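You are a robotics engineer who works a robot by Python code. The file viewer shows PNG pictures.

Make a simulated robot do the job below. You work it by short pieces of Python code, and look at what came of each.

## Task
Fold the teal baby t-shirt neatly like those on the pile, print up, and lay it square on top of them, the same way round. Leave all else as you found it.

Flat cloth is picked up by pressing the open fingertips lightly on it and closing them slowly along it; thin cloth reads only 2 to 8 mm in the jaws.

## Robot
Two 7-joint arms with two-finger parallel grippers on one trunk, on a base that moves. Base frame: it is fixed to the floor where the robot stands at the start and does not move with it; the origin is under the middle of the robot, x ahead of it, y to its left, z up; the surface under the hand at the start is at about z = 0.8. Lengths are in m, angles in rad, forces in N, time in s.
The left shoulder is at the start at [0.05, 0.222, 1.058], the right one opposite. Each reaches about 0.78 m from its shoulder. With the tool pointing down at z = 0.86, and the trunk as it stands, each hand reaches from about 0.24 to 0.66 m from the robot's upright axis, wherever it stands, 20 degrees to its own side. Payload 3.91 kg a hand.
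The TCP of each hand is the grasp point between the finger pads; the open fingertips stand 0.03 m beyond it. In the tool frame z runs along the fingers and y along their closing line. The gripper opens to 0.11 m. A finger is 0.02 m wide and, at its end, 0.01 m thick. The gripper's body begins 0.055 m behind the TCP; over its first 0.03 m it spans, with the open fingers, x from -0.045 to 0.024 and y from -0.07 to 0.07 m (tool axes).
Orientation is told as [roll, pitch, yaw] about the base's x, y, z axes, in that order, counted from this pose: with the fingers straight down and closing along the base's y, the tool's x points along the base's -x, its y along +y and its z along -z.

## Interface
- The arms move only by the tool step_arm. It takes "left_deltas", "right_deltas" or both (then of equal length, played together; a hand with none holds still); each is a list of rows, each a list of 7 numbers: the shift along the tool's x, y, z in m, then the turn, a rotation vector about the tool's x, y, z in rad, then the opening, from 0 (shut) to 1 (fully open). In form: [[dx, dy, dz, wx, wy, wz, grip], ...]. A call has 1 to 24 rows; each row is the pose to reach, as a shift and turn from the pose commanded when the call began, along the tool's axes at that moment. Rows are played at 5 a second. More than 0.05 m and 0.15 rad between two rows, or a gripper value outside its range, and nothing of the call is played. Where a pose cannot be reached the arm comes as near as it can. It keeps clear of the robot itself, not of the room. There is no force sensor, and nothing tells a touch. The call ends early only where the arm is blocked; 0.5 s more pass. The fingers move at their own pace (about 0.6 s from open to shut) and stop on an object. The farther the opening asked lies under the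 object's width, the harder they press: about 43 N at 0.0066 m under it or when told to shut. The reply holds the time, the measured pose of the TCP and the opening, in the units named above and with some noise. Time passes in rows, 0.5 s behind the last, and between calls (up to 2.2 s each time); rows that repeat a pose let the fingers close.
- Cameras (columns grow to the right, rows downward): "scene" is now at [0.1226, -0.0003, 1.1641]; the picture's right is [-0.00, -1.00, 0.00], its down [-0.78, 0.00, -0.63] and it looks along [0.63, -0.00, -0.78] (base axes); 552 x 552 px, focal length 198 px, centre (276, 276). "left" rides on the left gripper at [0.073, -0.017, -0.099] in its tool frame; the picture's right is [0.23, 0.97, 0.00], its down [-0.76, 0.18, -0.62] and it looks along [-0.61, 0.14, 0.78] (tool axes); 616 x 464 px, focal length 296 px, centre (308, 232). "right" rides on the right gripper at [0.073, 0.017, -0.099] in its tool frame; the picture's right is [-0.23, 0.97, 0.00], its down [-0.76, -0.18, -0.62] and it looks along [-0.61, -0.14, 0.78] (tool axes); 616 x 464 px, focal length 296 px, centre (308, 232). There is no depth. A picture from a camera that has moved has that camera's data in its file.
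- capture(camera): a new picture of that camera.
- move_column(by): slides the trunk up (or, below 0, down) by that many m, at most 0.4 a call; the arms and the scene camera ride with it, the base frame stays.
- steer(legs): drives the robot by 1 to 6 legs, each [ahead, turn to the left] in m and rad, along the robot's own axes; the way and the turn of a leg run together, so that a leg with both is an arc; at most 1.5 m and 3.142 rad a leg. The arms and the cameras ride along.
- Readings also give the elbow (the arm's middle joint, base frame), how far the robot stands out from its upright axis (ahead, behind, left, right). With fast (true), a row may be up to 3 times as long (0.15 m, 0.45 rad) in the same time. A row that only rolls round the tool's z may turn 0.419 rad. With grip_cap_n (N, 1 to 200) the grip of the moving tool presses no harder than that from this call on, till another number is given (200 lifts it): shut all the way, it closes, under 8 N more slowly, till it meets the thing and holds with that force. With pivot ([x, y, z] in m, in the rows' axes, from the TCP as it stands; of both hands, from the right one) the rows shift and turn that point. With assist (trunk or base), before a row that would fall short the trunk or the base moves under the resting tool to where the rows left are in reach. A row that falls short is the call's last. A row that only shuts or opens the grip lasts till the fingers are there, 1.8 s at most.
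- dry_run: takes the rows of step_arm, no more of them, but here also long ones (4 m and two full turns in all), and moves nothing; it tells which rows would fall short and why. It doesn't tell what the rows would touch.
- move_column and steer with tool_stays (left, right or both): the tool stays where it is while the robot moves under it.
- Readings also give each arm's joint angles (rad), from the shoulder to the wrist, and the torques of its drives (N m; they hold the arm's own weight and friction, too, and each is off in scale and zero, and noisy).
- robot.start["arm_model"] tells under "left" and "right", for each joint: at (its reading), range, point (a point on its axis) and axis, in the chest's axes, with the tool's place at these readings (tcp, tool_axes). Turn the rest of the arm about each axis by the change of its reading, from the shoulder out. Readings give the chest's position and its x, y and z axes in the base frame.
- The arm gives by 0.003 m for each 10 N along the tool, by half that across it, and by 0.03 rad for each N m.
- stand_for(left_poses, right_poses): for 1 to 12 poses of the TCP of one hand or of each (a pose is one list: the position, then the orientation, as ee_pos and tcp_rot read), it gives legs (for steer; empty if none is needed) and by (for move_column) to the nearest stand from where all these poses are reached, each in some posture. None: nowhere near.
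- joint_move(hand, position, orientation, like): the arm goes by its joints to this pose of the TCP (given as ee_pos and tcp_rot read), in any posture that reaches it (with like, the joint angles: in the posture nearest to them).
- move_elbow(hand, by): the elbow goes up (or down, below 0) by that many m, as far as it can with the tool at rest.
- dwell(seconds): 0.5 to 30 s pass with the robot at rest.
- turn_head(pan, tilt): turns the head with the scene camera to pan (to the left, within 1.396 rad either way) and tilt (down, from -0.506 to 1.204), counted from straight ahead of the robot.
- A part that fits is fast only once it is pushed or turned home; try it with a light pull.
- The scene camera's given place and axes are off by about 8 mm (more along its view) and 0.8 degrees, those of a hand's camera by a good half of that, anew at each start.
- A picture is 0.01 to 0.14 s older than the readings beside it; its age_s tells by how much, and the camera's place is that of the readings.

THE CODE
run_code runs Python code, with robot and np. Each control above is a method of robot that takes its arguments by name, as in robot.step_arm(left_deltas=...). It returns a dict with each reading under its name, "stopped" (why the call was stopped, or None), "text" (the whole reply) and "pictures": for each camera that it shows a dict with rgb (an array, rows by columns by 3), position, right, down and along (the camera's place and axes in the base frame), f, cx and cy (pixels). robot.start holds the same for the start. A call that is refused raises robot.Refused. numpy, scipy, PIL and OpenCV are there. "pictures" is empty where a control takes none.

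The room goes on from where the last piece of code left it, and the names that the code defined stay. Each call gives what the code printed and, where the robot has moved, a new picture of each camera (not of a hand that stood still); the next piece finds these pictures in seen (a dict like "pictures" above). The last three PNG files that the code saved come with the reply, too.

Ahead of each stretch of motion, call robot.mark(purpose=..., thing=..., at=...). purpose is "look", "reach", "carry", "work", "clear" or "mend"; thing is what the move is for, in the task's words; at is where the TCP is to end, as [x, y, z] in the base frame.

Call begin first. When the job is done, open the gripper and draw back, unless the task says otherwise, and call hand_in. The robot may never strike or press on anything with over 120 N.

Request:
begin()

```text
The code runs in /workdir/runs/start0.
time_s: 0.0
left_ee_pos: [0.4661, 0.1819, 1.0201]
left_tcp_rot: [-0.001, -0.002, 0.0]
left_opening: 0.1099
left_joint angles: [1.723, 0.651, -1.281, 1.559, -1.445, 1.951, -2.192]
left_joint torques: [12.93, -0.75, 5.42, 0.43, 0.01, 0.03, 0.0]
left_elbow: [0.2938, 0.3876, 1.1008]
right_ee_pos: [0.3818, -0.1298, 1.0415]
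right_tcp_rot: [0.002, -0.002, 0.001]
right_opening: 0.1098
right_joint angles: [1.803, 0.63, -1.257, 1.845, -1.25, 1.943, -1.838]
right_joint torques: [11.04, -0.82, 5.28, -1.51, 0.06, 0.02, -0.01]
right_elbow: [0.2951, -0.3822, 1.1193]
trunk travel left (down, up): [-0.3, 0.182]
robot x, y, heading: [0.0002, -0.0006, -0.002]
stands out: [0.513, 0.293, 0.457, 0.448]
chest position: [-0.0011, 0.0002, 1.0583]
chest axes: [[1.0, 0.0, 0.0], [0.0, 1.0, 0.0], [0.0, 0.0, 1.0]]
head pan, tilt: [-0.003, 0.892]
at 0 s; pictures: scene, right, left
```

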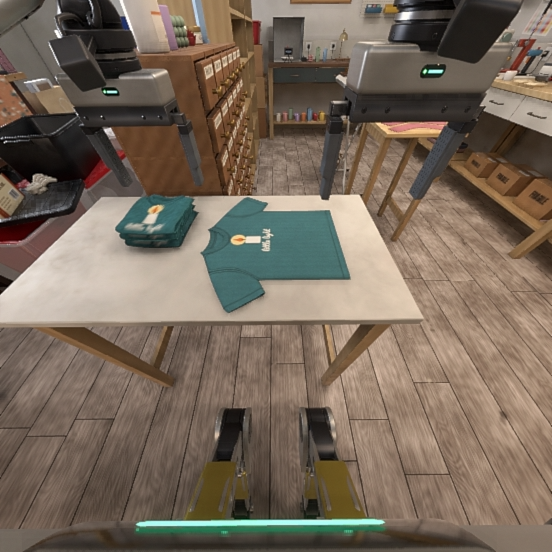

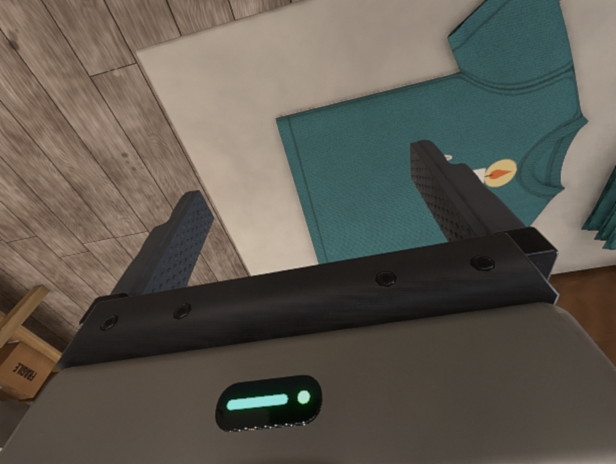

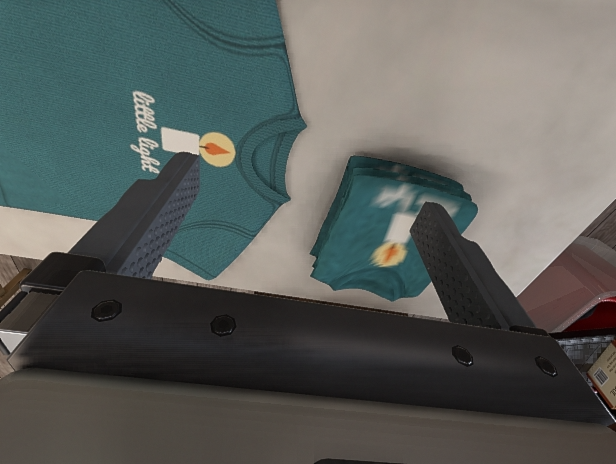

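```python
import numpy as np, cv2
from PIL import Image
print(robot.start.keys())
P=robot.start['pictures']
for k,v in P.items():
    print(k,{a:(b if a!='rgb' else b.shape) for a,b in v.items()})
def save(img,name,box=None,s=1):
    if box is not None:
        x0,y0,x1,y1=box; img=img[y0:y1,x0:x1]
    im=Image.fromarray(img); im=im.resize((int(im.width*s),int(im.height*s)),Image.BICUBIC); im.save(name)
save(P['scene']['rgb'],'a.png',(90,170,390,340),4)
save(P['left']['rgb'],'b.png',(280,120,520,330),5)
save(P['scene']['rgb'],'c.png',(100,180,220,260),10)
print(robot.start['arm_model'])
```

```text
dict_keys(['stopped', 'text', 'time_s', 'left_ee_pos', 'left_tcp_rot', 'left_opening', 'left_joint angles', 'left_joint torques', 'left_elbow', 'right_ee_pos', 'right_tcp_rot', 'right_opening', 'right_joint angles', 'right_joint torques', 'right_elbow', 'trunk travel left (down, up)', 'robot x, y, heading', 'stands out', 'chest position', 'chest axes', 'head pan, tilt', 'pictures', 'arm_model'])
scene {'position': array([ 1.2260e-01, -3.0000e-04,  1.1641e+00]), 'right': array([-0.0032, -1.    ,  0.    ]), 'down': array([-0.7778,  0.0025, -0.6285]), 'along': array([ 0.6285, -0.002 , -0.7778]), 'f': 198.4, 'cx': 276.0, 'cy': 276.0, 'age_s': 0.019, 'rgb': (552, 552, 3)}
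right {'position': array([ 0.3093, -0.1132,  1.142 ]), 'right': array([2.252e-01, 9.743e-01, 1.000e-04]), 'down': array([ 0.7617, -0.1761,  0.6236]), 'along': array([ 0.6076, -0.1404, -0.7818]), 'f': 295.7, 'cx': 308.0, 'cy': 232.0, 'age_s': 0.022, 'rgb': (464, 616, 3)}
left {'position': array([0.3922, 0.1654, 1.1211]), 'right': array([-2.288e-01,  9.735e-01, -3.000e-04]), 'down': array([0.7612, 0.1791, 0.6233]), 'along': array([ 0.6069,  0.1424, -0.782 ]), 'f': 295.7, 'cx': 308.0, 'cy': 232.0, 'age_s': 0.037, 'rgb': (464, 616, 3)}
{'left': {'at': [1.72281, 0.65066, -1.28142, 1.55788, -1.44548, 1.95128, -2.19178], 'range': [[-1.15192, 2.96706], [-0.40143, 2.56563], [-2.56563, 2.56563], [0.03491, 2.51327], [-2.86234, 2.86234], [-2.00713, 2.00713], [-3.00197, 3.00197]], 'point': [[0.05, 0.1578, 0.0], [0.05, 0.2222, 0.0], [0.1202, 0.2763, 0.0108], [0.2947, 0.3873, 0.0432], [0.3601, 0.33, 0.0798], [0.466, 0.1822, 0.1525], [0.466, 0.1822, 0.0975]], 'axis': [[0.0, -1.0, 0.0], [-0.1514, 0.0, 0.9885], [-0.7865, -0.6057, -0.1205], [0.3159, -0.227, -0.9212], [-0.5407, 0.7548, -0.3714], [0.813, 0.5823, -0.0003], [0.0002, 0.0002, 1.0]], 'slides': [False, False, False, False, False, False, False], 'tcp': [0.466, 0.1822, -0.0375], 'tool_axes': [[-1.0, -0.0006, 0.0002], [-0.0006, 1.0, -0.0002], [-0.0002, -0.0002, -1.0]]}, 'right': {'at': [1.80223, 0.63076, -1.25664, 1.84411, -1.24931, 1.94273, -1.83696], 'range': [[-1.15192, 2.96706], [-0.40143, 2.56563], [-2.56563, 2.56563], [0.03491, 2.51327], [-2.86234, 2.86234], [-2.00713, 2.00713], [-3.00197, 3.00197]], 'point': [[0.05, -0.1578, 0.0], [0.05, -0.2222, 0.0], [0.1202, -0.2749, 0.0165], [0.2934, -0.3824, 0.0637], [0.3337, -0.3068, 0.1031], [0.3817, -0.1308, 0.1743], [0.3817, -0.1308, 0.1193]], 'axis': [[0.0, -1.0, 0.0], [0.2294, 0.0,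 -0.9733], [0.786, -0.5898, 0.1853], [-0.3956, -0.2496, 0.8838], [0.2452, 0.8987, 0.3635], [-0.9648, 0.2632, 0.0], [0.0, 0.0001, -1.0]], 'slides': [False, False, False, False, False, False, False], 'tcp': [0.3817, -0.1307, -0.0157], 'tool_axes': [[-1.0, 0.0001, 0.0], [0.0001, 1.0, 0.0001], [0.0, 0.0001, -1.0]]}}
at 0 s; pictures: a.png, b.png, c.png
```

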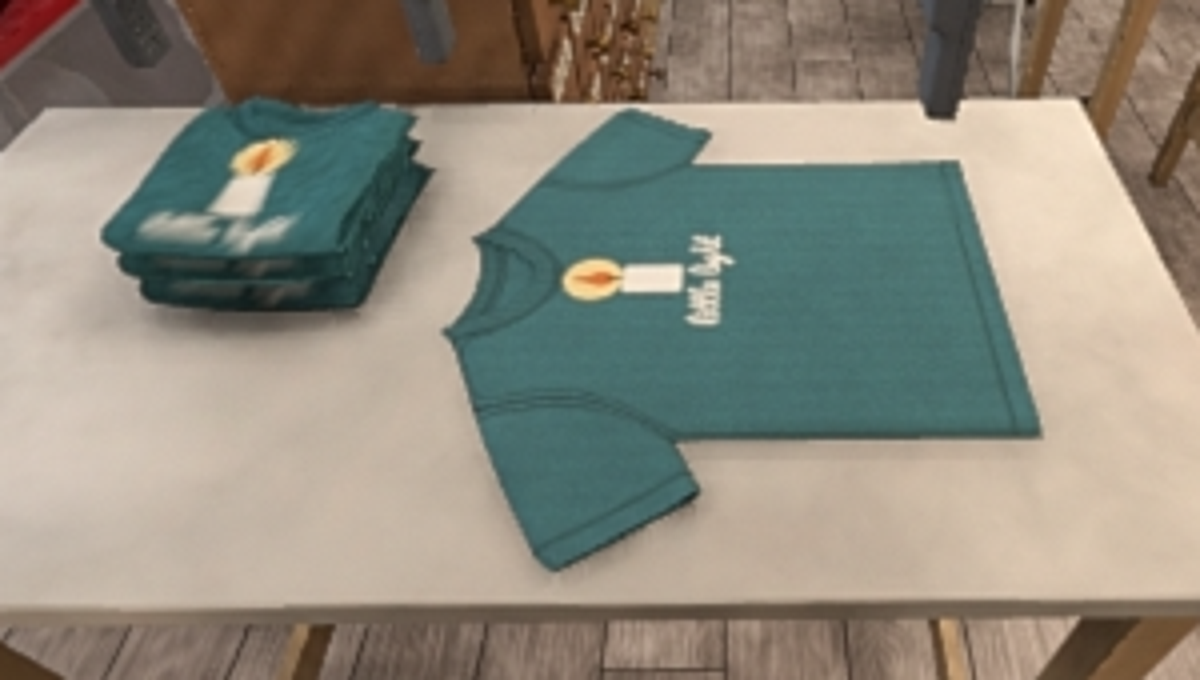

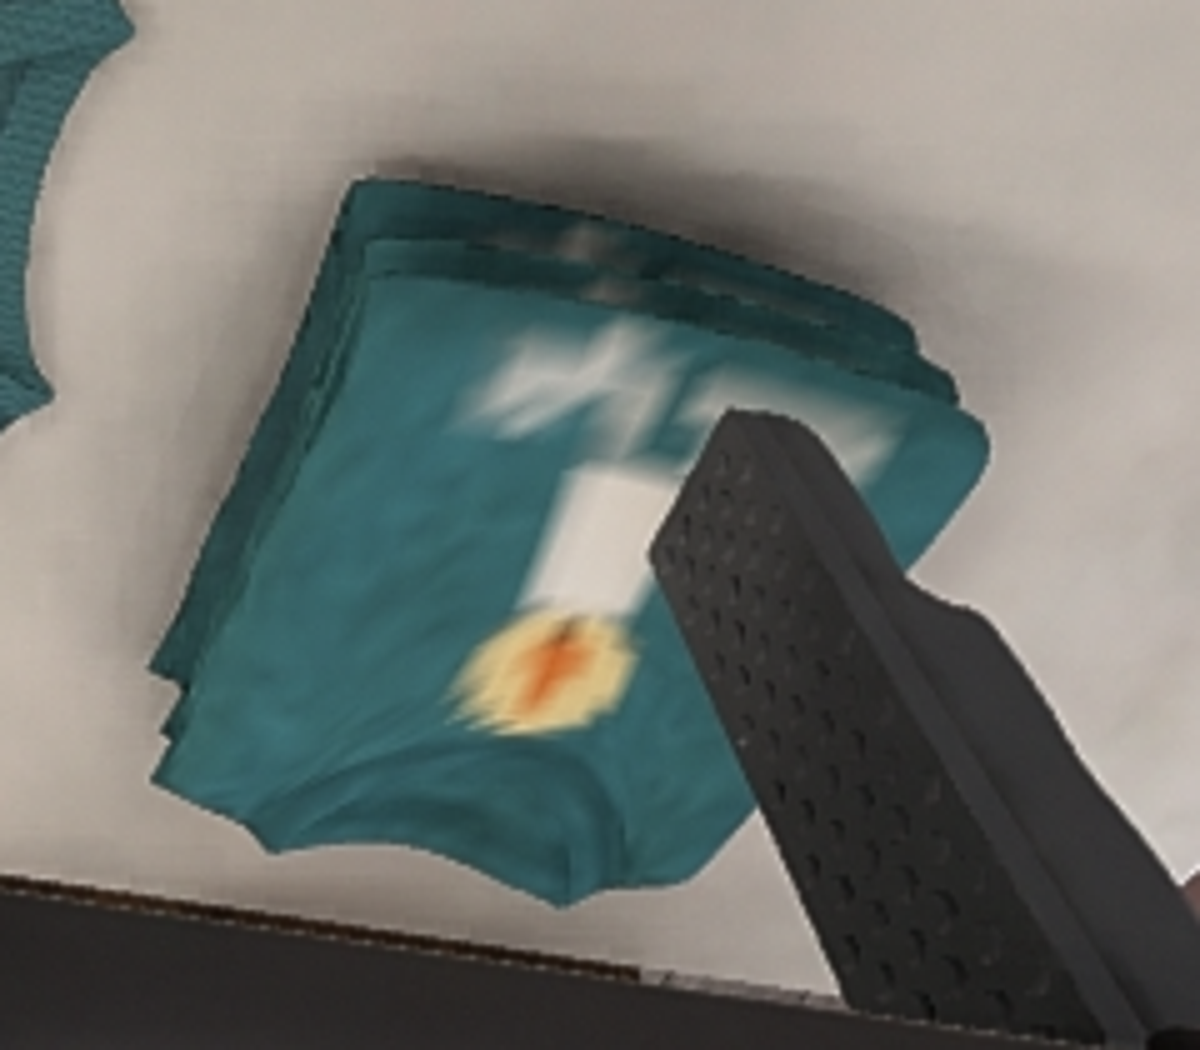

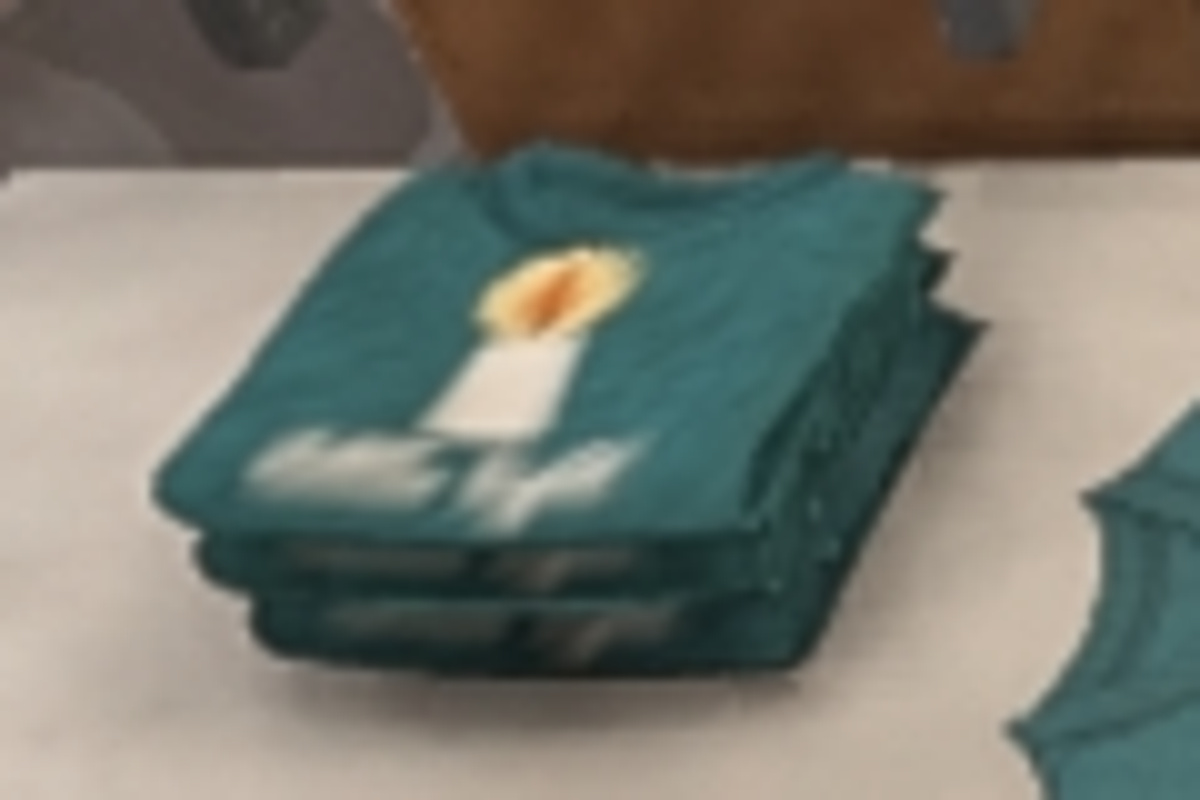

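```python
def ray(p,u,v):
    d=p['along']+p['right']*(u-p['cx'])/p['f']+p['down']*(v-p['cy'])/p['f']
    return np.array(p['position']),d/np.linalg.norm(d)
def onz(p,u,v,z):
    o,d=ray(p,u,v); return o+d*(z-o[2])/d[2]
def proj(p,X):
    X=np.array(X,float)-p['position']
    w=X@p['along']
    return np.stack([p['cx']+p['f']*(X@p['right'])/w,p['cy']+p['f']*(X@p['down'])/w],-1)
def tri(obs):
    A=np.zeros((3,3));b=np.zeros(3)
    for p,u,v in obs:
        o,d=ray(p,u,v);M=np.eye(3)-np.outer(d,d);A+=M;b+=M@o
    X=np.linalg.solve(A,b)
    return X,[np.round(proj(p,X)-[u,v],1) for p,u,v in obs]
def ortho(p,z,xr=(0.22,0.78),yr=(-0.35,0.55),res=0.0007,grid=True):
    xs=np.arange(xr[1],xr[0],-res);ys=np.arange(yr[1],yr[0],-res)
    Y,X=np.meshgrid(ys,xs)
    pts=np.stack([X,Y,np.full_like(X,z)],-1)
    uv=proj(p,pts).astype(np.float32)
    w=(pts-p['position'])@p['along']
    uv[w<=0]=-10
    im=cv2.remap(p['rgb'],uv[...,0]-0.5,uv[...,1]-0.5,cv2.INTER_CUBIC)
    if grid:
        ov=im.copy()
        for x in np.arange(np.ceil(xr[0]*20)/20,xr[1],0.05):
            r=int(round((xr[1]-x)/res));cv2.line(ov,(0,r),(im.shape[1],r),(255,255,0),1)
        for y in np.arange(np.ceil(yr[0]*20)/20,yr[1],0.05):
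            c=int(round((yr[1]-y)/res));cv2.line(ov,(c,0),(c,im.shape[0]),(255,255,0),1)
        im=cv2.addWeighted(im,0.7,ov,0.3,0)
        for x in np.arange(np.ceil(xr[0]*20)/20,xr[1],0.05):
            r=int(round((xr[1]-x)/res));cv2.putText(im,'%.2f'%x,(2,r-2),0,0.45,(255,0,0),1)
        for y in np.arange(np.ceil(yr[0]*20)/20,yr[1],0.05):
            c=int(round((yr[1]-y)/res));cv2.putText(im,'%.2f'%y,(c+2,12),0,0.45,(255,0,0),1)
    return im
S,Lc,Rc=P['scene'],P['left'],P['right']
def sa(x,y): return (90+x/4,170+y/4)
print('near neck',tri([(S,*sa(443,332)),(Lc,307,126),(Rc,588,121)]))
print('far neck',tri([(S,*sa(473,239)),(Lc,291,199),(Rc,566,188)]))
print('flame',tri([(S,*sa(593,279)),(Lc,217,149),(Rc,501,173)]))
print('hem near',tri([(S,*sa(1042,436)),(Rc,276,118)]))
print('pit near',tri([(S,*sa(677,442)),(Rc,461,72)]))
print('table corner',tri([(S,423,320),(Rc,135,51)]))
def sb(x,y): return (280+x/5,120+y/5)
def sc(x,y): return (100+x/10,180+y/10)
print('pile flame',tri([(S,*sc(558,293)),(Lc,*sb(548,675))]))
print('pile top far right',tri([(S,*sc(943,192)),(Lc,*sb(152,780))]))
print('pile bot far right',tri([(S,*sc(990,325)),(Lc,*sb(150,668))]))
print('pile candle br',tri([(S,*sc(548,436)),(Lc,*sb(570,465))]))
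print('pile neck r',tri([(S,*sc(835,155)),(Lc,*sb(272,852))]))
print('pile neck l',tri([(S,*sc(540,143)),(Lc,*sb(565,908))]))
Image.fromarray(ortho(S,0.8)).save('a.png')
Image.fromarray(ortho(Lc,0.8)).save('b.png')
Image.fromarray(ortho(Rc,0.8)).save('c.png')
```

```text
near neck (array([0.50202014, 0.19246327, 0.7864702 ]), [array([2.9, 1.6]), array([ 2.2, -0.9]), array([6.5, 2.9])])
far neck (array([0.59746551, 0.19314052, 0.78861046]), [array([2.2, 1.6]), array([ 1.9, -2. ]), array([5.1, 4.3])])
flame (array([0.54710276, 0.09712217, 0.79482835]), [array([2.4, 1.2]), array([ 2.3, -2.1]), array([4.8, 3.6])])
hem near (array([ 0.4048681 , -0.17266155,  0.80348237]), [array([-0.3, -0.1]), array([-0.6, -0.2])])
pit near (array([0.41049723, 0.03593742, 0.78700205]), [array([1.2, 1. ]), array([3.2, 1.4])])
table corner (array([ 0.31033631, -0.30122065,  0.78674894]), [array([-2.4, -0.5]), array([-4.5, -1.1])])
pile flame (array([0.60593037, 0.32128508, 0.85841324]), [array([ 1.7, -0.4]), array([ 3.6, -0.8])])
pile top far right (array([0.66897462, 0.23644709, 0.85260979]), [array([ 0.8, -0.7]), array([ 2.1, -1.3])])
pile bot far right (array([0.67228523, 0.23722247, 0.80575171]), [array([ 0.9, -0.7]), array([ 2.1, -1.2])])
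pile candle br (array([0.55059376, 0.30513374, 0.8522526 ]), [array([ 2.1, -0.5]), array([ 4.5, -0.9])])
pile neck r (array([0.69176589, 0.2756695 , 0.85105632]), [array([ 0.7, -0.5]), array([ 1.7, -0.9])])
pile neck l (array([0.69485211, 0.36425887, 0.85264351]), [array([ 1.1, -0.3]), array([ 2.2, -0.5])])
at 0 s; pictures: a.png, b.png, c.png
```

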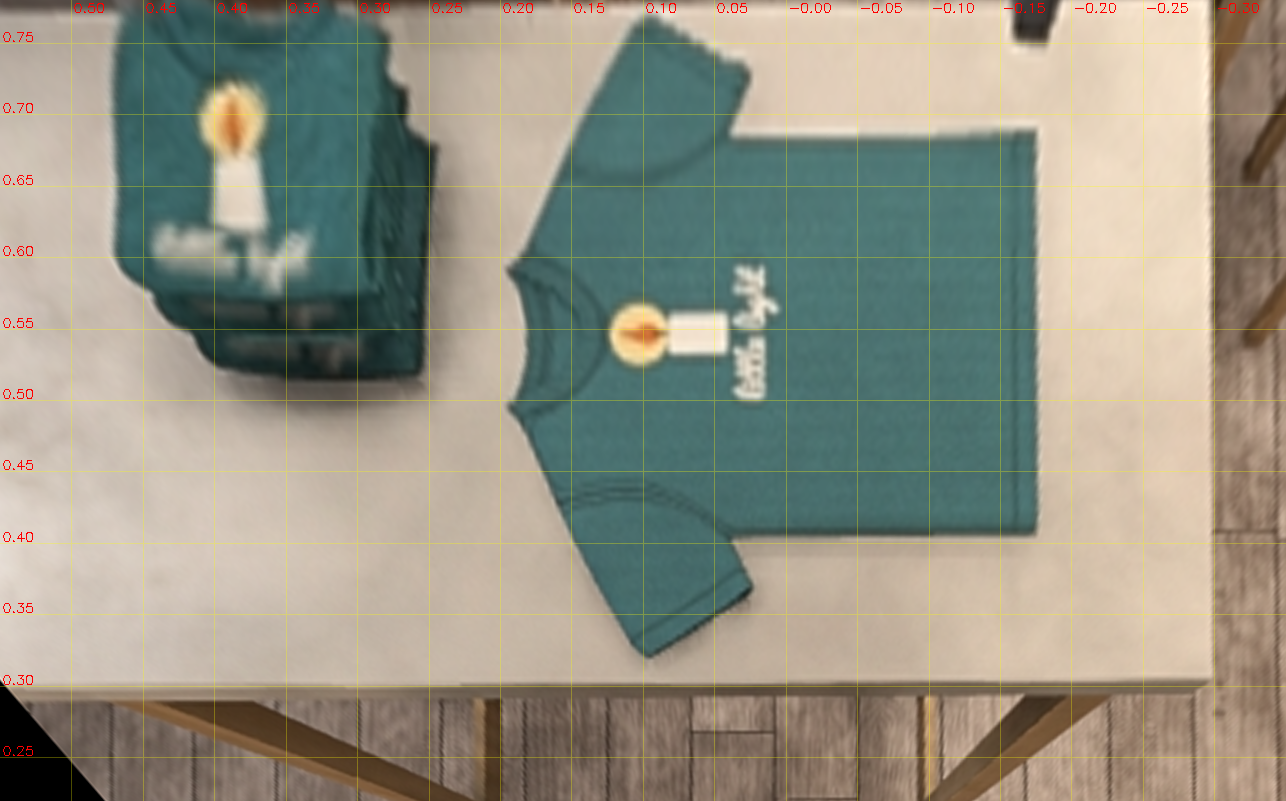

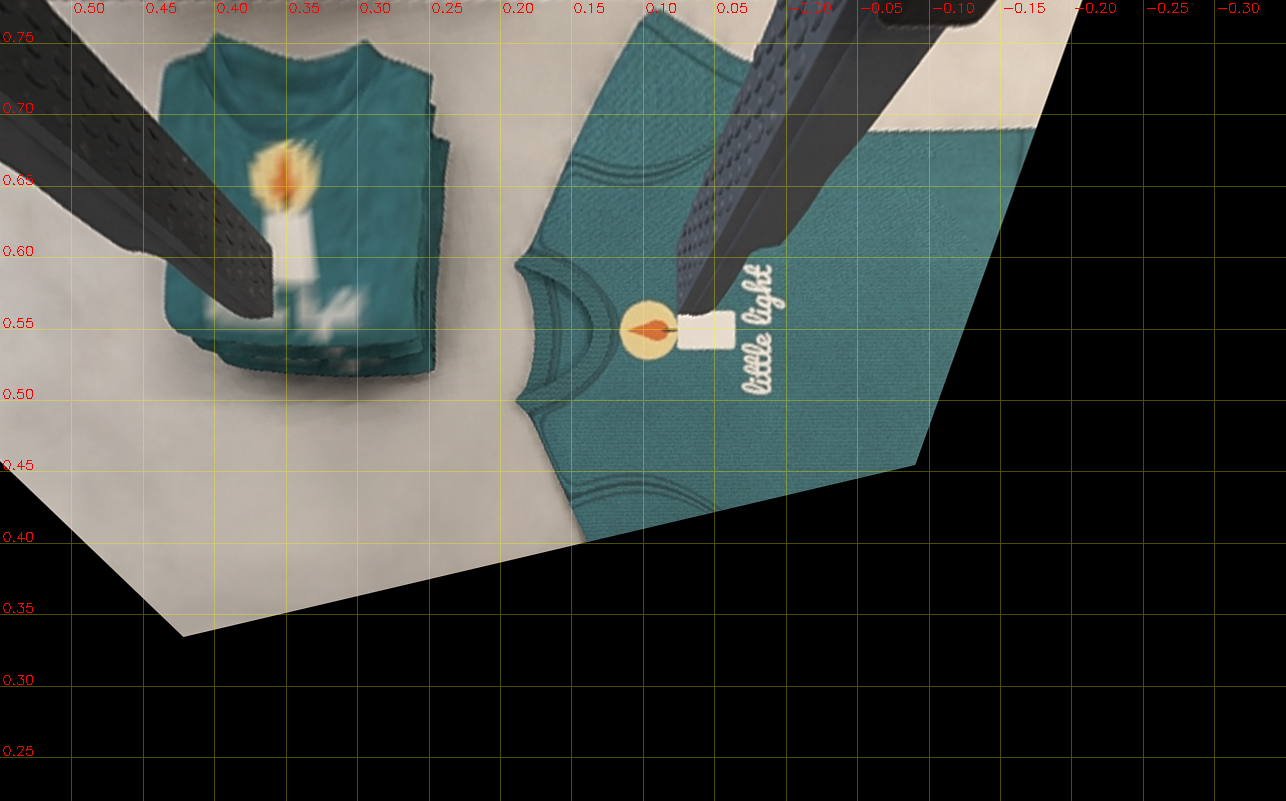

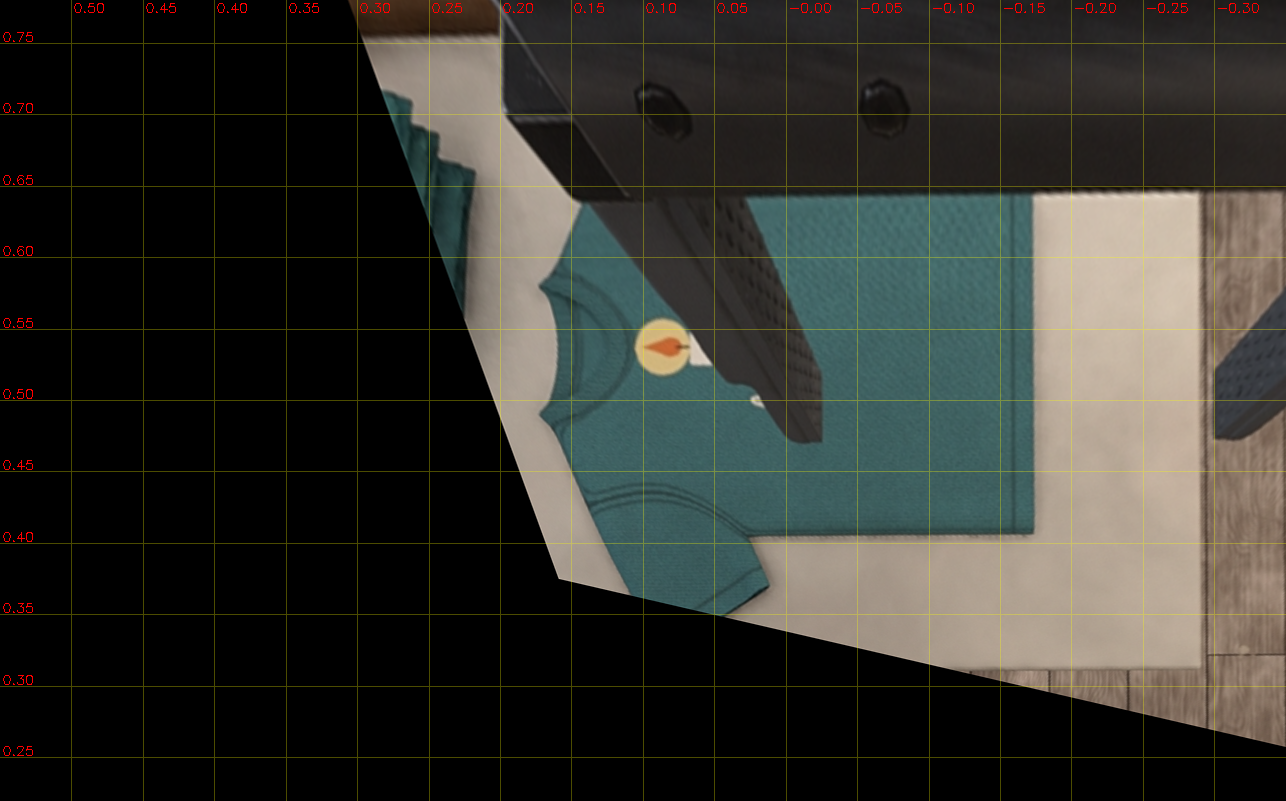

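```python
save(Lc['rgb'],'a.png',(160,20,330,290),5)
save(Rc['rgb'],'b.png',(420,0,616,260),5)
save(S['rgb'],'c.png',(0,290,440,552),3)
for n,(u,v,z) in dict(rleg=(322,385,0),rleg2=(330,385,0),lleg=(174,385,0),wfl=(232,408,0.1),wfr=(316,408,0.1),wol=(214,425,0.1),wor=(337,425,0.1),edge=(276,321,0.795),tl=(101,197,0.795),tr=(360,195,0.795)).items(): print(n,onz(S,u,v,z).round(3))
```

```text
rleg [ 0.33  -0.241  0.   ]
rleg2 [ 0.33  -0.283 -0.   ]
lleg [0.333 0.532 0.   ]
wfl [0.222 0.197 0.1  ]
wfr [ 0.221 -0.18   0.1  ]
wol [0.161 0.266 0.1  ]
wor [ 0.16  -0.262  0.1  ]
edge [ 0.304 -0.001  0.795]
tl [0.781 0.615 0.795]
tr [ 0.792 -0.302  0.795]
at 0 s; pictures: a.png, b.png, c.png
```

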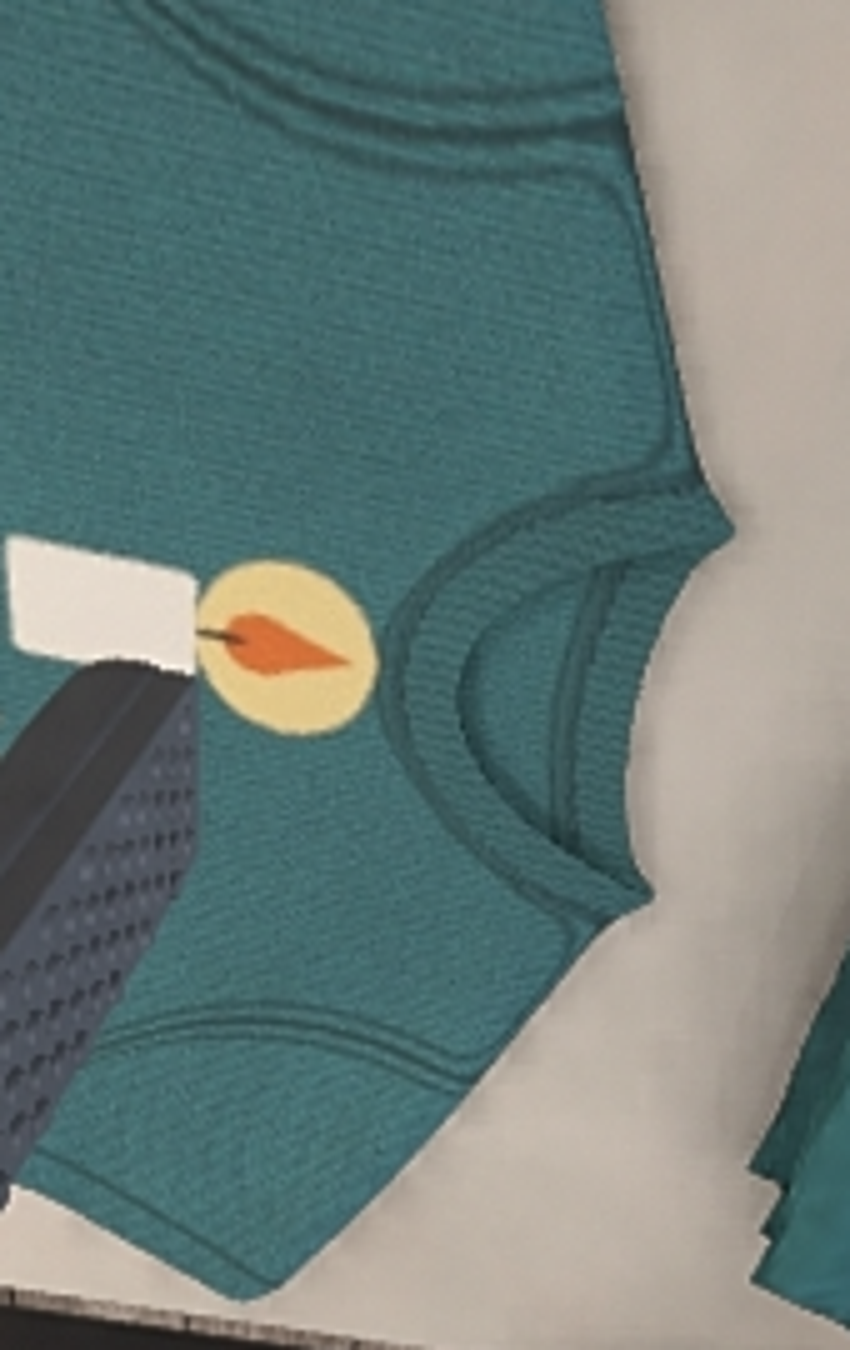

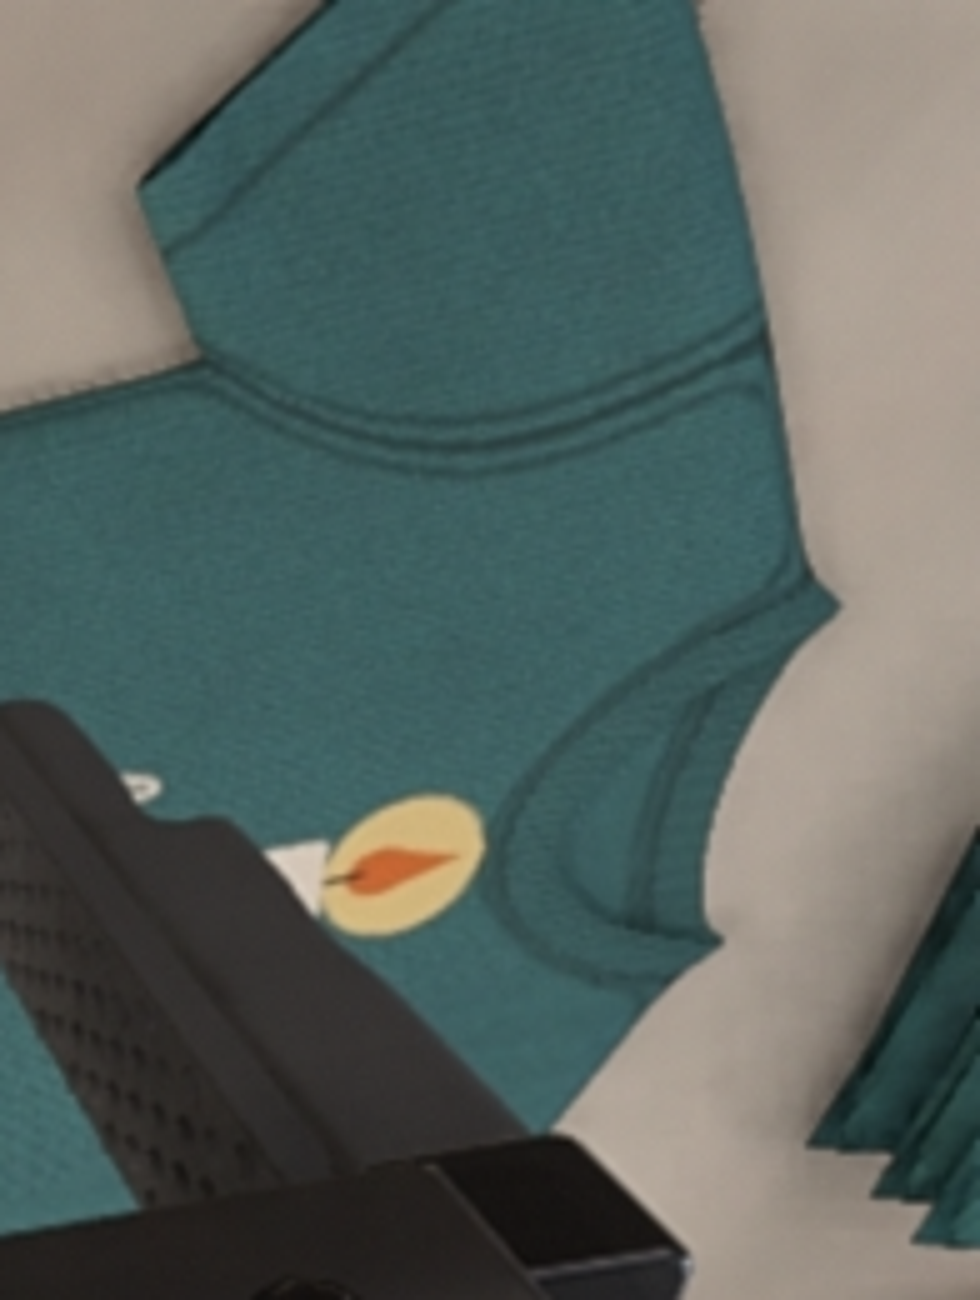

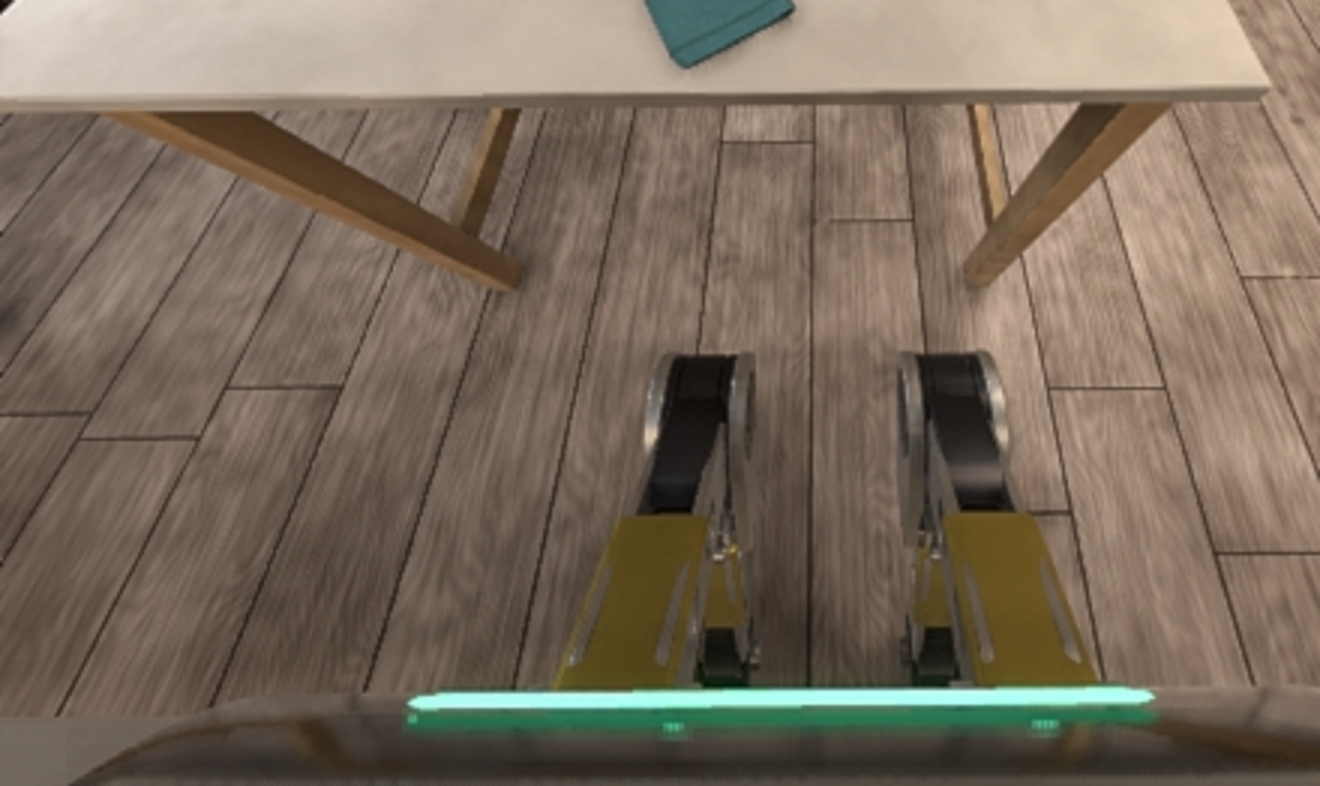

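```python
from scipy.spatial.transform import Rotation as Rot, Slerp
from scipy.optimize import least_squares
R0=np.diag([-1.,1,-1]); D=np.deg2rad
def Rz(a): return Rot.from_euler('z',a,degrees=True).as_matrix()
def Ry(a): return Rot.from_euler('y',a,degrees=True).as_matrix()
def Rx(a): return Rot.from_euler('x',a,degrees=True).as_matrix()
def rpy2R(r): return Rot.from_euler('xyz',r).as_matrix()@R0
def R2rpy(R): return Rot.from_matrix(R@R0.T).as_euler('xyz')
def ori(yaw,out=0,side=0):
    # out>0: fingers point forward (+x); side>0: fingers point to +y
    return Rx(side)@Ry(-out)@Rz(yaw)@R0
st=robot.start
cmd={}
def sync(r,hands=('left','right')):
    for h in hands: cmd[h]=[np.array(r[h+'_ee_pos'],float),rpy2R(r[h+'_tcp_rot']),cmd[h][2] if h in cmd else 1.0]
sync(st)
def rows_for(h,poses,base=None):
    p0,Q0,_=base or cmd[h]
    return [[*(Q0.T@(p-p0)),*Rot.from_matrix(Q0.T@Q).as_rotvec(),float(np.clip(g,0,1))] for p,Q,g in poses]
def interp(a,b,n,ease=False):
    sl=Slerp([0,1],Rot.from_matrix([a[1],b[1]]));out=[]
    for i in range(1,n+1):
        t=i/n
        if ease: t=0.5*t+0.5*(3*t*t-2*t**3)
        out.append([a[0]+(b[0]-a[0])*t,sl(t).as_matrix(),a[2]+(b[2]-a[2])*t])
    return out
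def tip(p,Q,w): # pose from fingertip midpoint
    return [np.array(p,float)-0.03*Q[:,2],Q,w/0.11]
AM=st['arm_model']
def fk(h,q):
    m=AM[h];T=np.eye(4);pts=[]
    for i in range(7):
        a=np.array(m['axis'][i]);a=a/np.linalg.norm(a);p=np.array(m['point'][i])
        pts.append(T[:3,:3]@p+T[:3,3])
        Ri=Rot.from_rotvec(a*(q[i]-m['at'][i])).as_matrix();Ti=np.eye(4);Ti[:3,:3]=Ri;Ti[:3,3]=p-Ri@p
        T=T@Ti
    return T[:3,:3]@np.array(m['tcp'])+T[:3,3],T[:3,:3]@np.array(m['tool_axes']).T,pts
def ik(h,p,Q,q0,chest=(0,0,1.058),head=0):
    Rb=Rz(head);p=Rb.T@(np.array(p)-chest);Q=Rb.T@Q
    rg=np.array(AM[h]['range']);q0=np.clip(q0,rg[:,0]+0.031,rg[:,1]-0.031)
    def f(q):
        a,b,_=fk(h,q);return np.r_[(a-p)*10,Rot.from_matrix(b.T@Q).as_rotvec()*2,(q-q0)*0.02]
    s=least_squares(f,q0,bounds=(rg[:,0]+0.03,rg[:,1]-0.03))
    a,b,pts=fk(h,s.x)
    return s.x,np.linalg.norm(a-p),np.linalg.norm(Rot.from_matrix(b.T@Q).as_rotvec()),[Rb@x+chest for x in pts]
ZT=0.795
def test(bx,by,dz):
    off=np.array([bx,by,dz]);L=[];R=[]
    for x,z,o in [(0.625,0.06,0),(0.625,0,0),(0.65,0.15,5),(0.76,0.32,25),(0.6,0.18,25),(0.44,0.005,30),(0.44,0.08,20),(0.725,0.05,10),(0.725,0,10),(0.6,0.13,20),(0.46,0.01,30)]:
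        L.append(tip(np.array([x,0.158 if len(L)<7 else 0.09,ZT+z])-off,ori(90,o),0.04));R.append(tip(np.array([x,-0.162,ZT+z])-off,ori(-90,o),0.04))
    r=robot.dry_run(left_deltas=rows_for('left',L),right_deltas=rows_for('right',R))
    print(bx,by,dz,r['text'])
test(0.10,0.10,0.05); test(0.12,0.08,0.08)
```

```text
0.1 0.1 0.05 left hand would fall short: row 9 (row 9: the arm is stretched; short by 0.02 m and 0.0 rad; another posture of the arm reaches the last pose; with assist the robot looks for a place from which the rows are in reach)
right hand would fall short: row 7 (row 7: joint 4 at its end (1 is at the shoulder); short by 0.079 m and 0.192 rad; another posture of the arm reaches the last pose; with assist the robot looks for a place from which the rows are in reach)
0.12 0.08 0.08 right hand would fall short: row 7 (row 7: joint 4 at its end (1 is at the shoulder); short by 0.079 m and 0.192 rad; another posture of the arm reaches the last pose; with assist the robot looks for a place from which the rows are in reach)
at 0 s; pictures: scene
```

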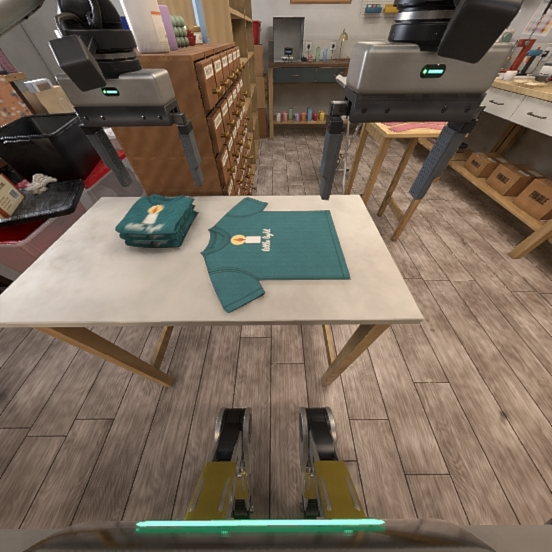

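```python
def dry(L,R,b=(0,0,0),hd=0,name=''):
    def cv(ps): return [[Rz(-hd)@(p-np.array(b)),Rz(-hd)@Q,g] for p,Q,g in ps]
    kw={}
    if L: kw['left_deltas']=rows_for('left',cv(L))
    if R: kw['right_deltas']=rows_for('right',cv(R))
    r=robot.dry_run(**kw);print(name,b,hd,'->',r['text'][:600])
def s1(xc,t):
    L=[];R=[]
    for x,z,o in [(0.626,0.06,0),(0.626,0,0),(0.63,0.15,15),(xc+0.32,0.32,38),(xc+0.15,0.17,33),(xc,0.005,t),(xc-0.015,0.03,t),(xc,0.12,10)]:
        L.append(tip([x,0.15,ZT+z],ori(90,o),0.04));R.append(tip([x,-0.163,ZT+z],ori(-90,o),0.04))
    return L,R
for b in [(0,0,0),(0.05,0,0),(0.05,0,0.05),(0.06,0,0.08)]:
    dry(*s1(0.40,30),b=b,name='s1')
def s2(xc,t):
    L=[tip([xc+x,0.10,ZT+z],ori(90,o),0.04) for x,z,o in [(0.29,0.06,0),(0.29,0,0),(0.156,0.13,10),(0.025,0.01,t),(0.02,0.08,t)]]
    R=[tip([xc+x,-0.15,ZT+z],ori(-90,o),0.04) for x,z,o in [(0.21,0.06,0),(0.21,0,0),(0.156,0.055,10),(0.10,0.01,t),(0.09,0.08,t)]]
    return L,R
for b in [(0.125,0.10,0),(0.125,0.10,0.05),(0.12,0.05,0.05)]:
    dry(*s2(0.40,25),b=b,name='s2')
def s3(xc):
    path=[(-0.15,0.06,0),(-0.15,0,0),(0.0,0.15,0),(0.17,0.015,-20)]
    L=[tip([xc+0.015,y,ZT+z],ori(0,0,s),0.04) for y,z,s in path]
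    R=[tip([xc+0.14,y,ZT+z],ori(-90 if i==0 else -179,0,s),0.04) for i,(y,z,s) in enumerate(path)]
    return L,R
for b in [(0.125,0.10,0),(0.125,0.10,0.05),(0.10,0.08,0.05)]:
    dry(*s3(0.40),b=b,name='s3')
```

```text
s1 (0, 0, 0) 0 -> every row is in reach
s1 (0.05, 0, 0) 0 -> left hand would fall short: row 6, 7, 8 (row 6: joint 4 at its end (1 is at the shoulder); short by 0.016 m and 0.0 rad; another posture of the arm reaches the last pose; with assist the robot looks for a place from which the rows are in reach)
right hand would fall short: row 6, 7, 8 (row 6: joint 4 at its end (1 is at the shoulder); short by 0.023 m and 0.0 rad; another posture of the arm reaches the last pose; with assist the robot looks for a place from which the rows are in reach)
s1 (0.05, 0, 0.05) 0 -> left hand would fall short: row 7 (row 7: joint 4 at its end (1 is at the shoulder); short by 0.011 m and 0.0 rad; another posture of the arm reaches the last pose; with assist the robot looks for a place from which the rows are in reach)
right hand would fall short: row 7, 8 (row 7: joint 4 at its end (1 is at the shoulder); short by 0.017 m and 0.0 rad; another posture of the arm reaches the last pose; with assist the robot looks for a place from which the rows are in reach)
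s1 (0.06, 0, 0.08) 0 -> left hand would fall short: row 7 (row 7: joint 4 at its end (1 is at the shoulder); short by 0.003 m and 0.0 rad; another posture of the arm reaches the last pose; with assist the robot looks for a place from which the rows are in reach)
right hand would fall short: row 7, 8 (row 7: joint 4 at its end (1 is at the shoulder); short by 0.008 m and 0.0 rad; another posture of the arm reaches the last pose; with assist the robot looks for a place from which the rows are in reach)
s2 (0.125, 0.1, 0) 0 -> every row is in reach
s2 (0.125, 0.1, 0.05) 0 -> every row is in reach
s2 (0.12, 0.05, 0.05) 0 -> every row is in reach
s3 (0.125, 0.1, 0) 0 -> left hand would fall short: row 1, 2, 3 (row 1: joint 2 at its end (1 is at the shoulder); short by 0.052 m and 0.0 rad; another posture of the arm reaches the last pose; with assist the robot looks for a place from which the rows are in reach)
s3 (0.125, 0.1, 0.05) 0 -> left hand would fall short: row 1, 2, 3 (row 1: joint 2 at its end (1 is at the shoulder); short by 0.054 m and 0.0 rad; another posture of the arm reaches the last pose; with assist the robot looks for a place from which the rows are in reach)
s3 (0.1, 0.08, 0.05) 0 -> left hand would fall short: row 1, 2 (row 1: joint 2 at its end (1 is at the shoulder); short by 0.029 m and 0.0 rad; another posture of the arm reaches the last pose; with assist the robot looks for a place from which the rows are in reach)
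at 0 s; pictures: scene
```

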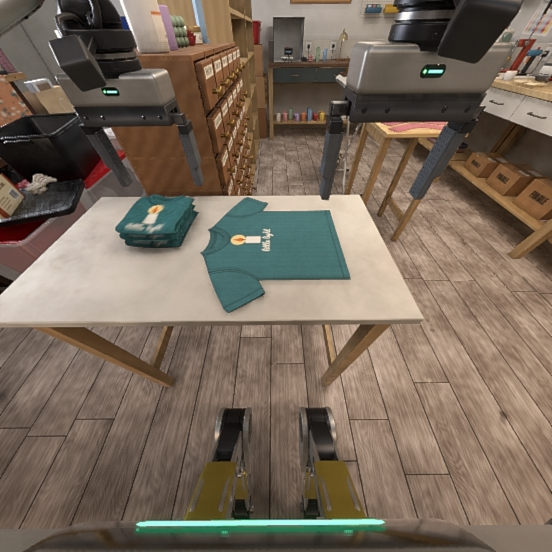

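```python
log=[]
def go(L=None,R=None,show=True,**kw):
    a={}
    if L and R:
        n=max(len(L),len(R));L=L+[L[-1]]*(n-len(L));R=R+[R[-1]]*(n-len(R))
    if L: a['left_deltas']=rows_for('left',L)
    if R: a['right_deltas']=rows_for('right',R)
    r=robot.step_arm(**a,**kw);log.append(r)
    if L: cmd['left']=[x.copy() if hasattr(x,'copy') else x for x in L[-1]]
    if R: cmd['right']=[x.copy() if hasattr(x,'copy') else x for x in R[-1]]
    if r['stopped']: print('STOPPED',r['stopped']);print(r['text'])
    if show: rep(r)
    return r
def rep(r):
    for h in ('left','right'):
        if h+'_ee_pos' not in r: continue
        p=np.array(r[h+'_ee_pos']);Q=rpy2R(r[h+'_tcp_rot'])
        print(h,'tip',(p+0.03*Q[:,2]).round(4),'err mm',((p-cmd[h][0])*1000).round(1),'rot',np.degrees(Rot.from_matrix(Q@cmd[h][1].T).as_rotvec()).round(1),'open',r[h+'_opening'],'\n   q',r[h+'_joint angles'],'tq',r[h+'_joint torques'])
    print('t',r['time_s'],'chest',r['chest position'])
def check(L=None,R=None):
    a={}
    if L and R:
        n=max(len(L),len(R));L=L+[L[-1]]*(n-len(L));R=R+[R[-1]]*(n-len(R))
    if L: a['left_deltas']=rows_for('left',L)
    if R: a['right_deltas']=rows_for('right',R)
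    for k,v in a.items():
        v=np.array([[0]*7]+v);d=np.linalg.norm(np.diff(v[:,:3],axis=0),axis=1).max()
        rr=Rot.from_rotvec(v[:,3:6]);w=(rr[:-1].inv()*rr[1:]).magnitude().max()
        print(k,len(v)-1,'rows, max step %.3f m %.3f rad'%(d,w))
    t=robot.dry_run(**a)['text'];print(t[:700]);return 'every row is in reach' in t
cmd['left'][1]=R0.copy();cmd['right'][1]=R0.copy()
L=interp(cmd['left'],tip([0.626,0.150,ZT+0.045],ori(90),0.042),14,True)
R=interp(cmd['right'],tip([0.626,-0.162,ZT+0.045],ori(-90),0.042),14,True)
if check(L,R):
    robot.mark(purpose='reach',thing='teal baby t-shirt',at=[0.626,0.150,0.826])
    r=go(L,R)
    A1=r['pictures'];print(A1.keys())
```

```text
left_deltas 14 rows, max step 0.020 m 0.140 rad
right_deltas 14 rows, max step 0.027 m 0.140 rad
every row is in reach
left tip [0.6266 0.1518 0.8411] err mm [0.7 1.9 1.1] rot [-0.3  0.2 -0.1] open 0.0421 
   q [1.581, 0.08, -1.604, 0.407, -1.531, 1.569, -1.244] tq [16.6, -0.2, 2.59, 0.37, 0.06, 0.02, -0.04]
right tip [ 0.6257 -0.163   0.8403] err mm [-0.4 -0.9  0.3] rot [-0.2 -0.1 -0.1] open 0.0421 
   q [1.604, 0.129, -1.7, 0.478, -1.449, 1.543, -1.222] tq [17.48, 0.15, 2.59, -0.43, 0.03, -0.03, -0.02]
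t 3.6 chest [-0.0011, 0.0001, 1.0586]
dict_keys([])
at 4 s; pictures: scene, right, left
```

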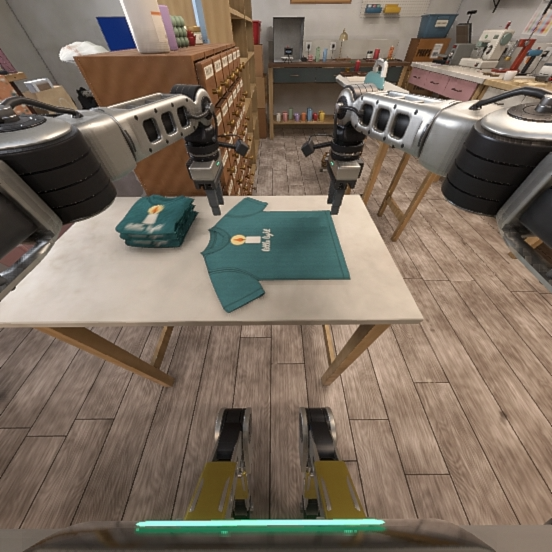

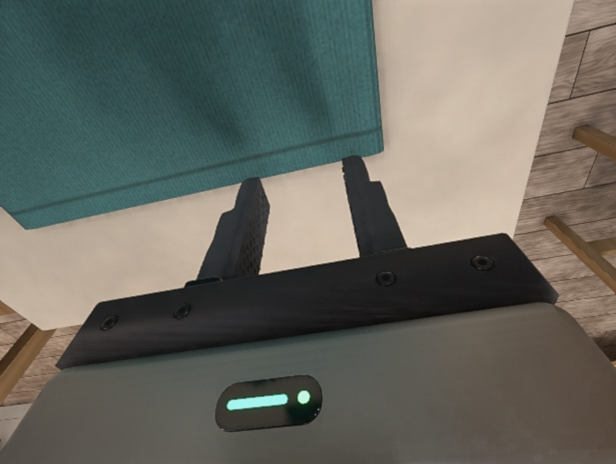

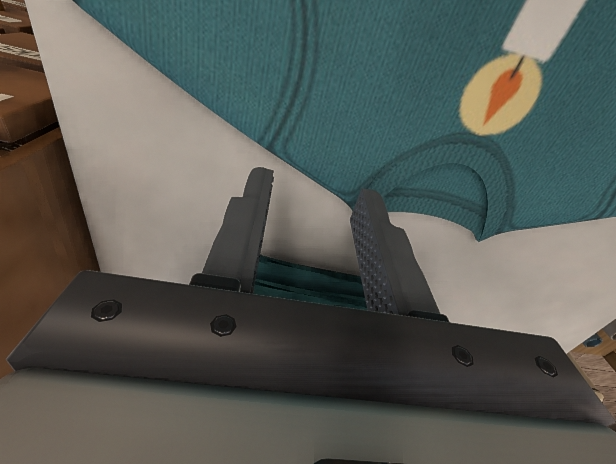

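```python
A1=dict(seen); st1=r
def zoomgrid(p,box,s,step=10):
    x0,y0,x1,y1=box
    im=cv2.resize(p['rgb'][y0:y1,x0:x1],None,fx=s,fy=s,interpolation=cv2.INTER_CUBIC)
    for u in range((x0//step+1)*step,x1,step):
        cv2.line(im,((u-x0)*s,0),((u-x0)*s,8),(255,0,0),1);cv2.putText(im,str(u),((u-x0)*s-12,20),0,0.4,(255,0,0),1)
    for v in range((y0//step+1)*step,y1,step):
        cv2.line(im,(0,(v-y0)*s),(8,(v-y0)*s),(255,0,0),1);cv2.putText(im,str(v),(10,(v-y0)*s+4),0,0.4,(255,0,0),1)
    return im
def oz(p,z,xr,yr,res=0.0005): return ortho(p,z,xr,yr,res)
a=np.vstack([oz(Lc,0.797,(0.45,0.72),(0.0,0.27)),oz(A1['left'],0.797,(0.45,0.72),(0.0,0.27))])
b=np.vstack([oz(S,0.797,(0.45,0.72),(0.0,0.27)),oz(Rc,0.797,(0.45,0.72),(0.0,0.27))])
Image.fromarray(np.hstack([a,b])).save('a.png')
Image.fromarray(np.hstack([oz(p,0.797,(0.28,0.82),(-0.32,-0.1)) for p in (S,Rc,A1['right'])])).save('b.png')
Image.fromarray(np.hstack([zoomgrid(A1['left'],(230,150,410,230),4),zoomgrid(A1['right'],(220,140,400,220),4)])).save('c.png')
```

```text
at 4 s; pictures: a.png, b.png, c.png
```

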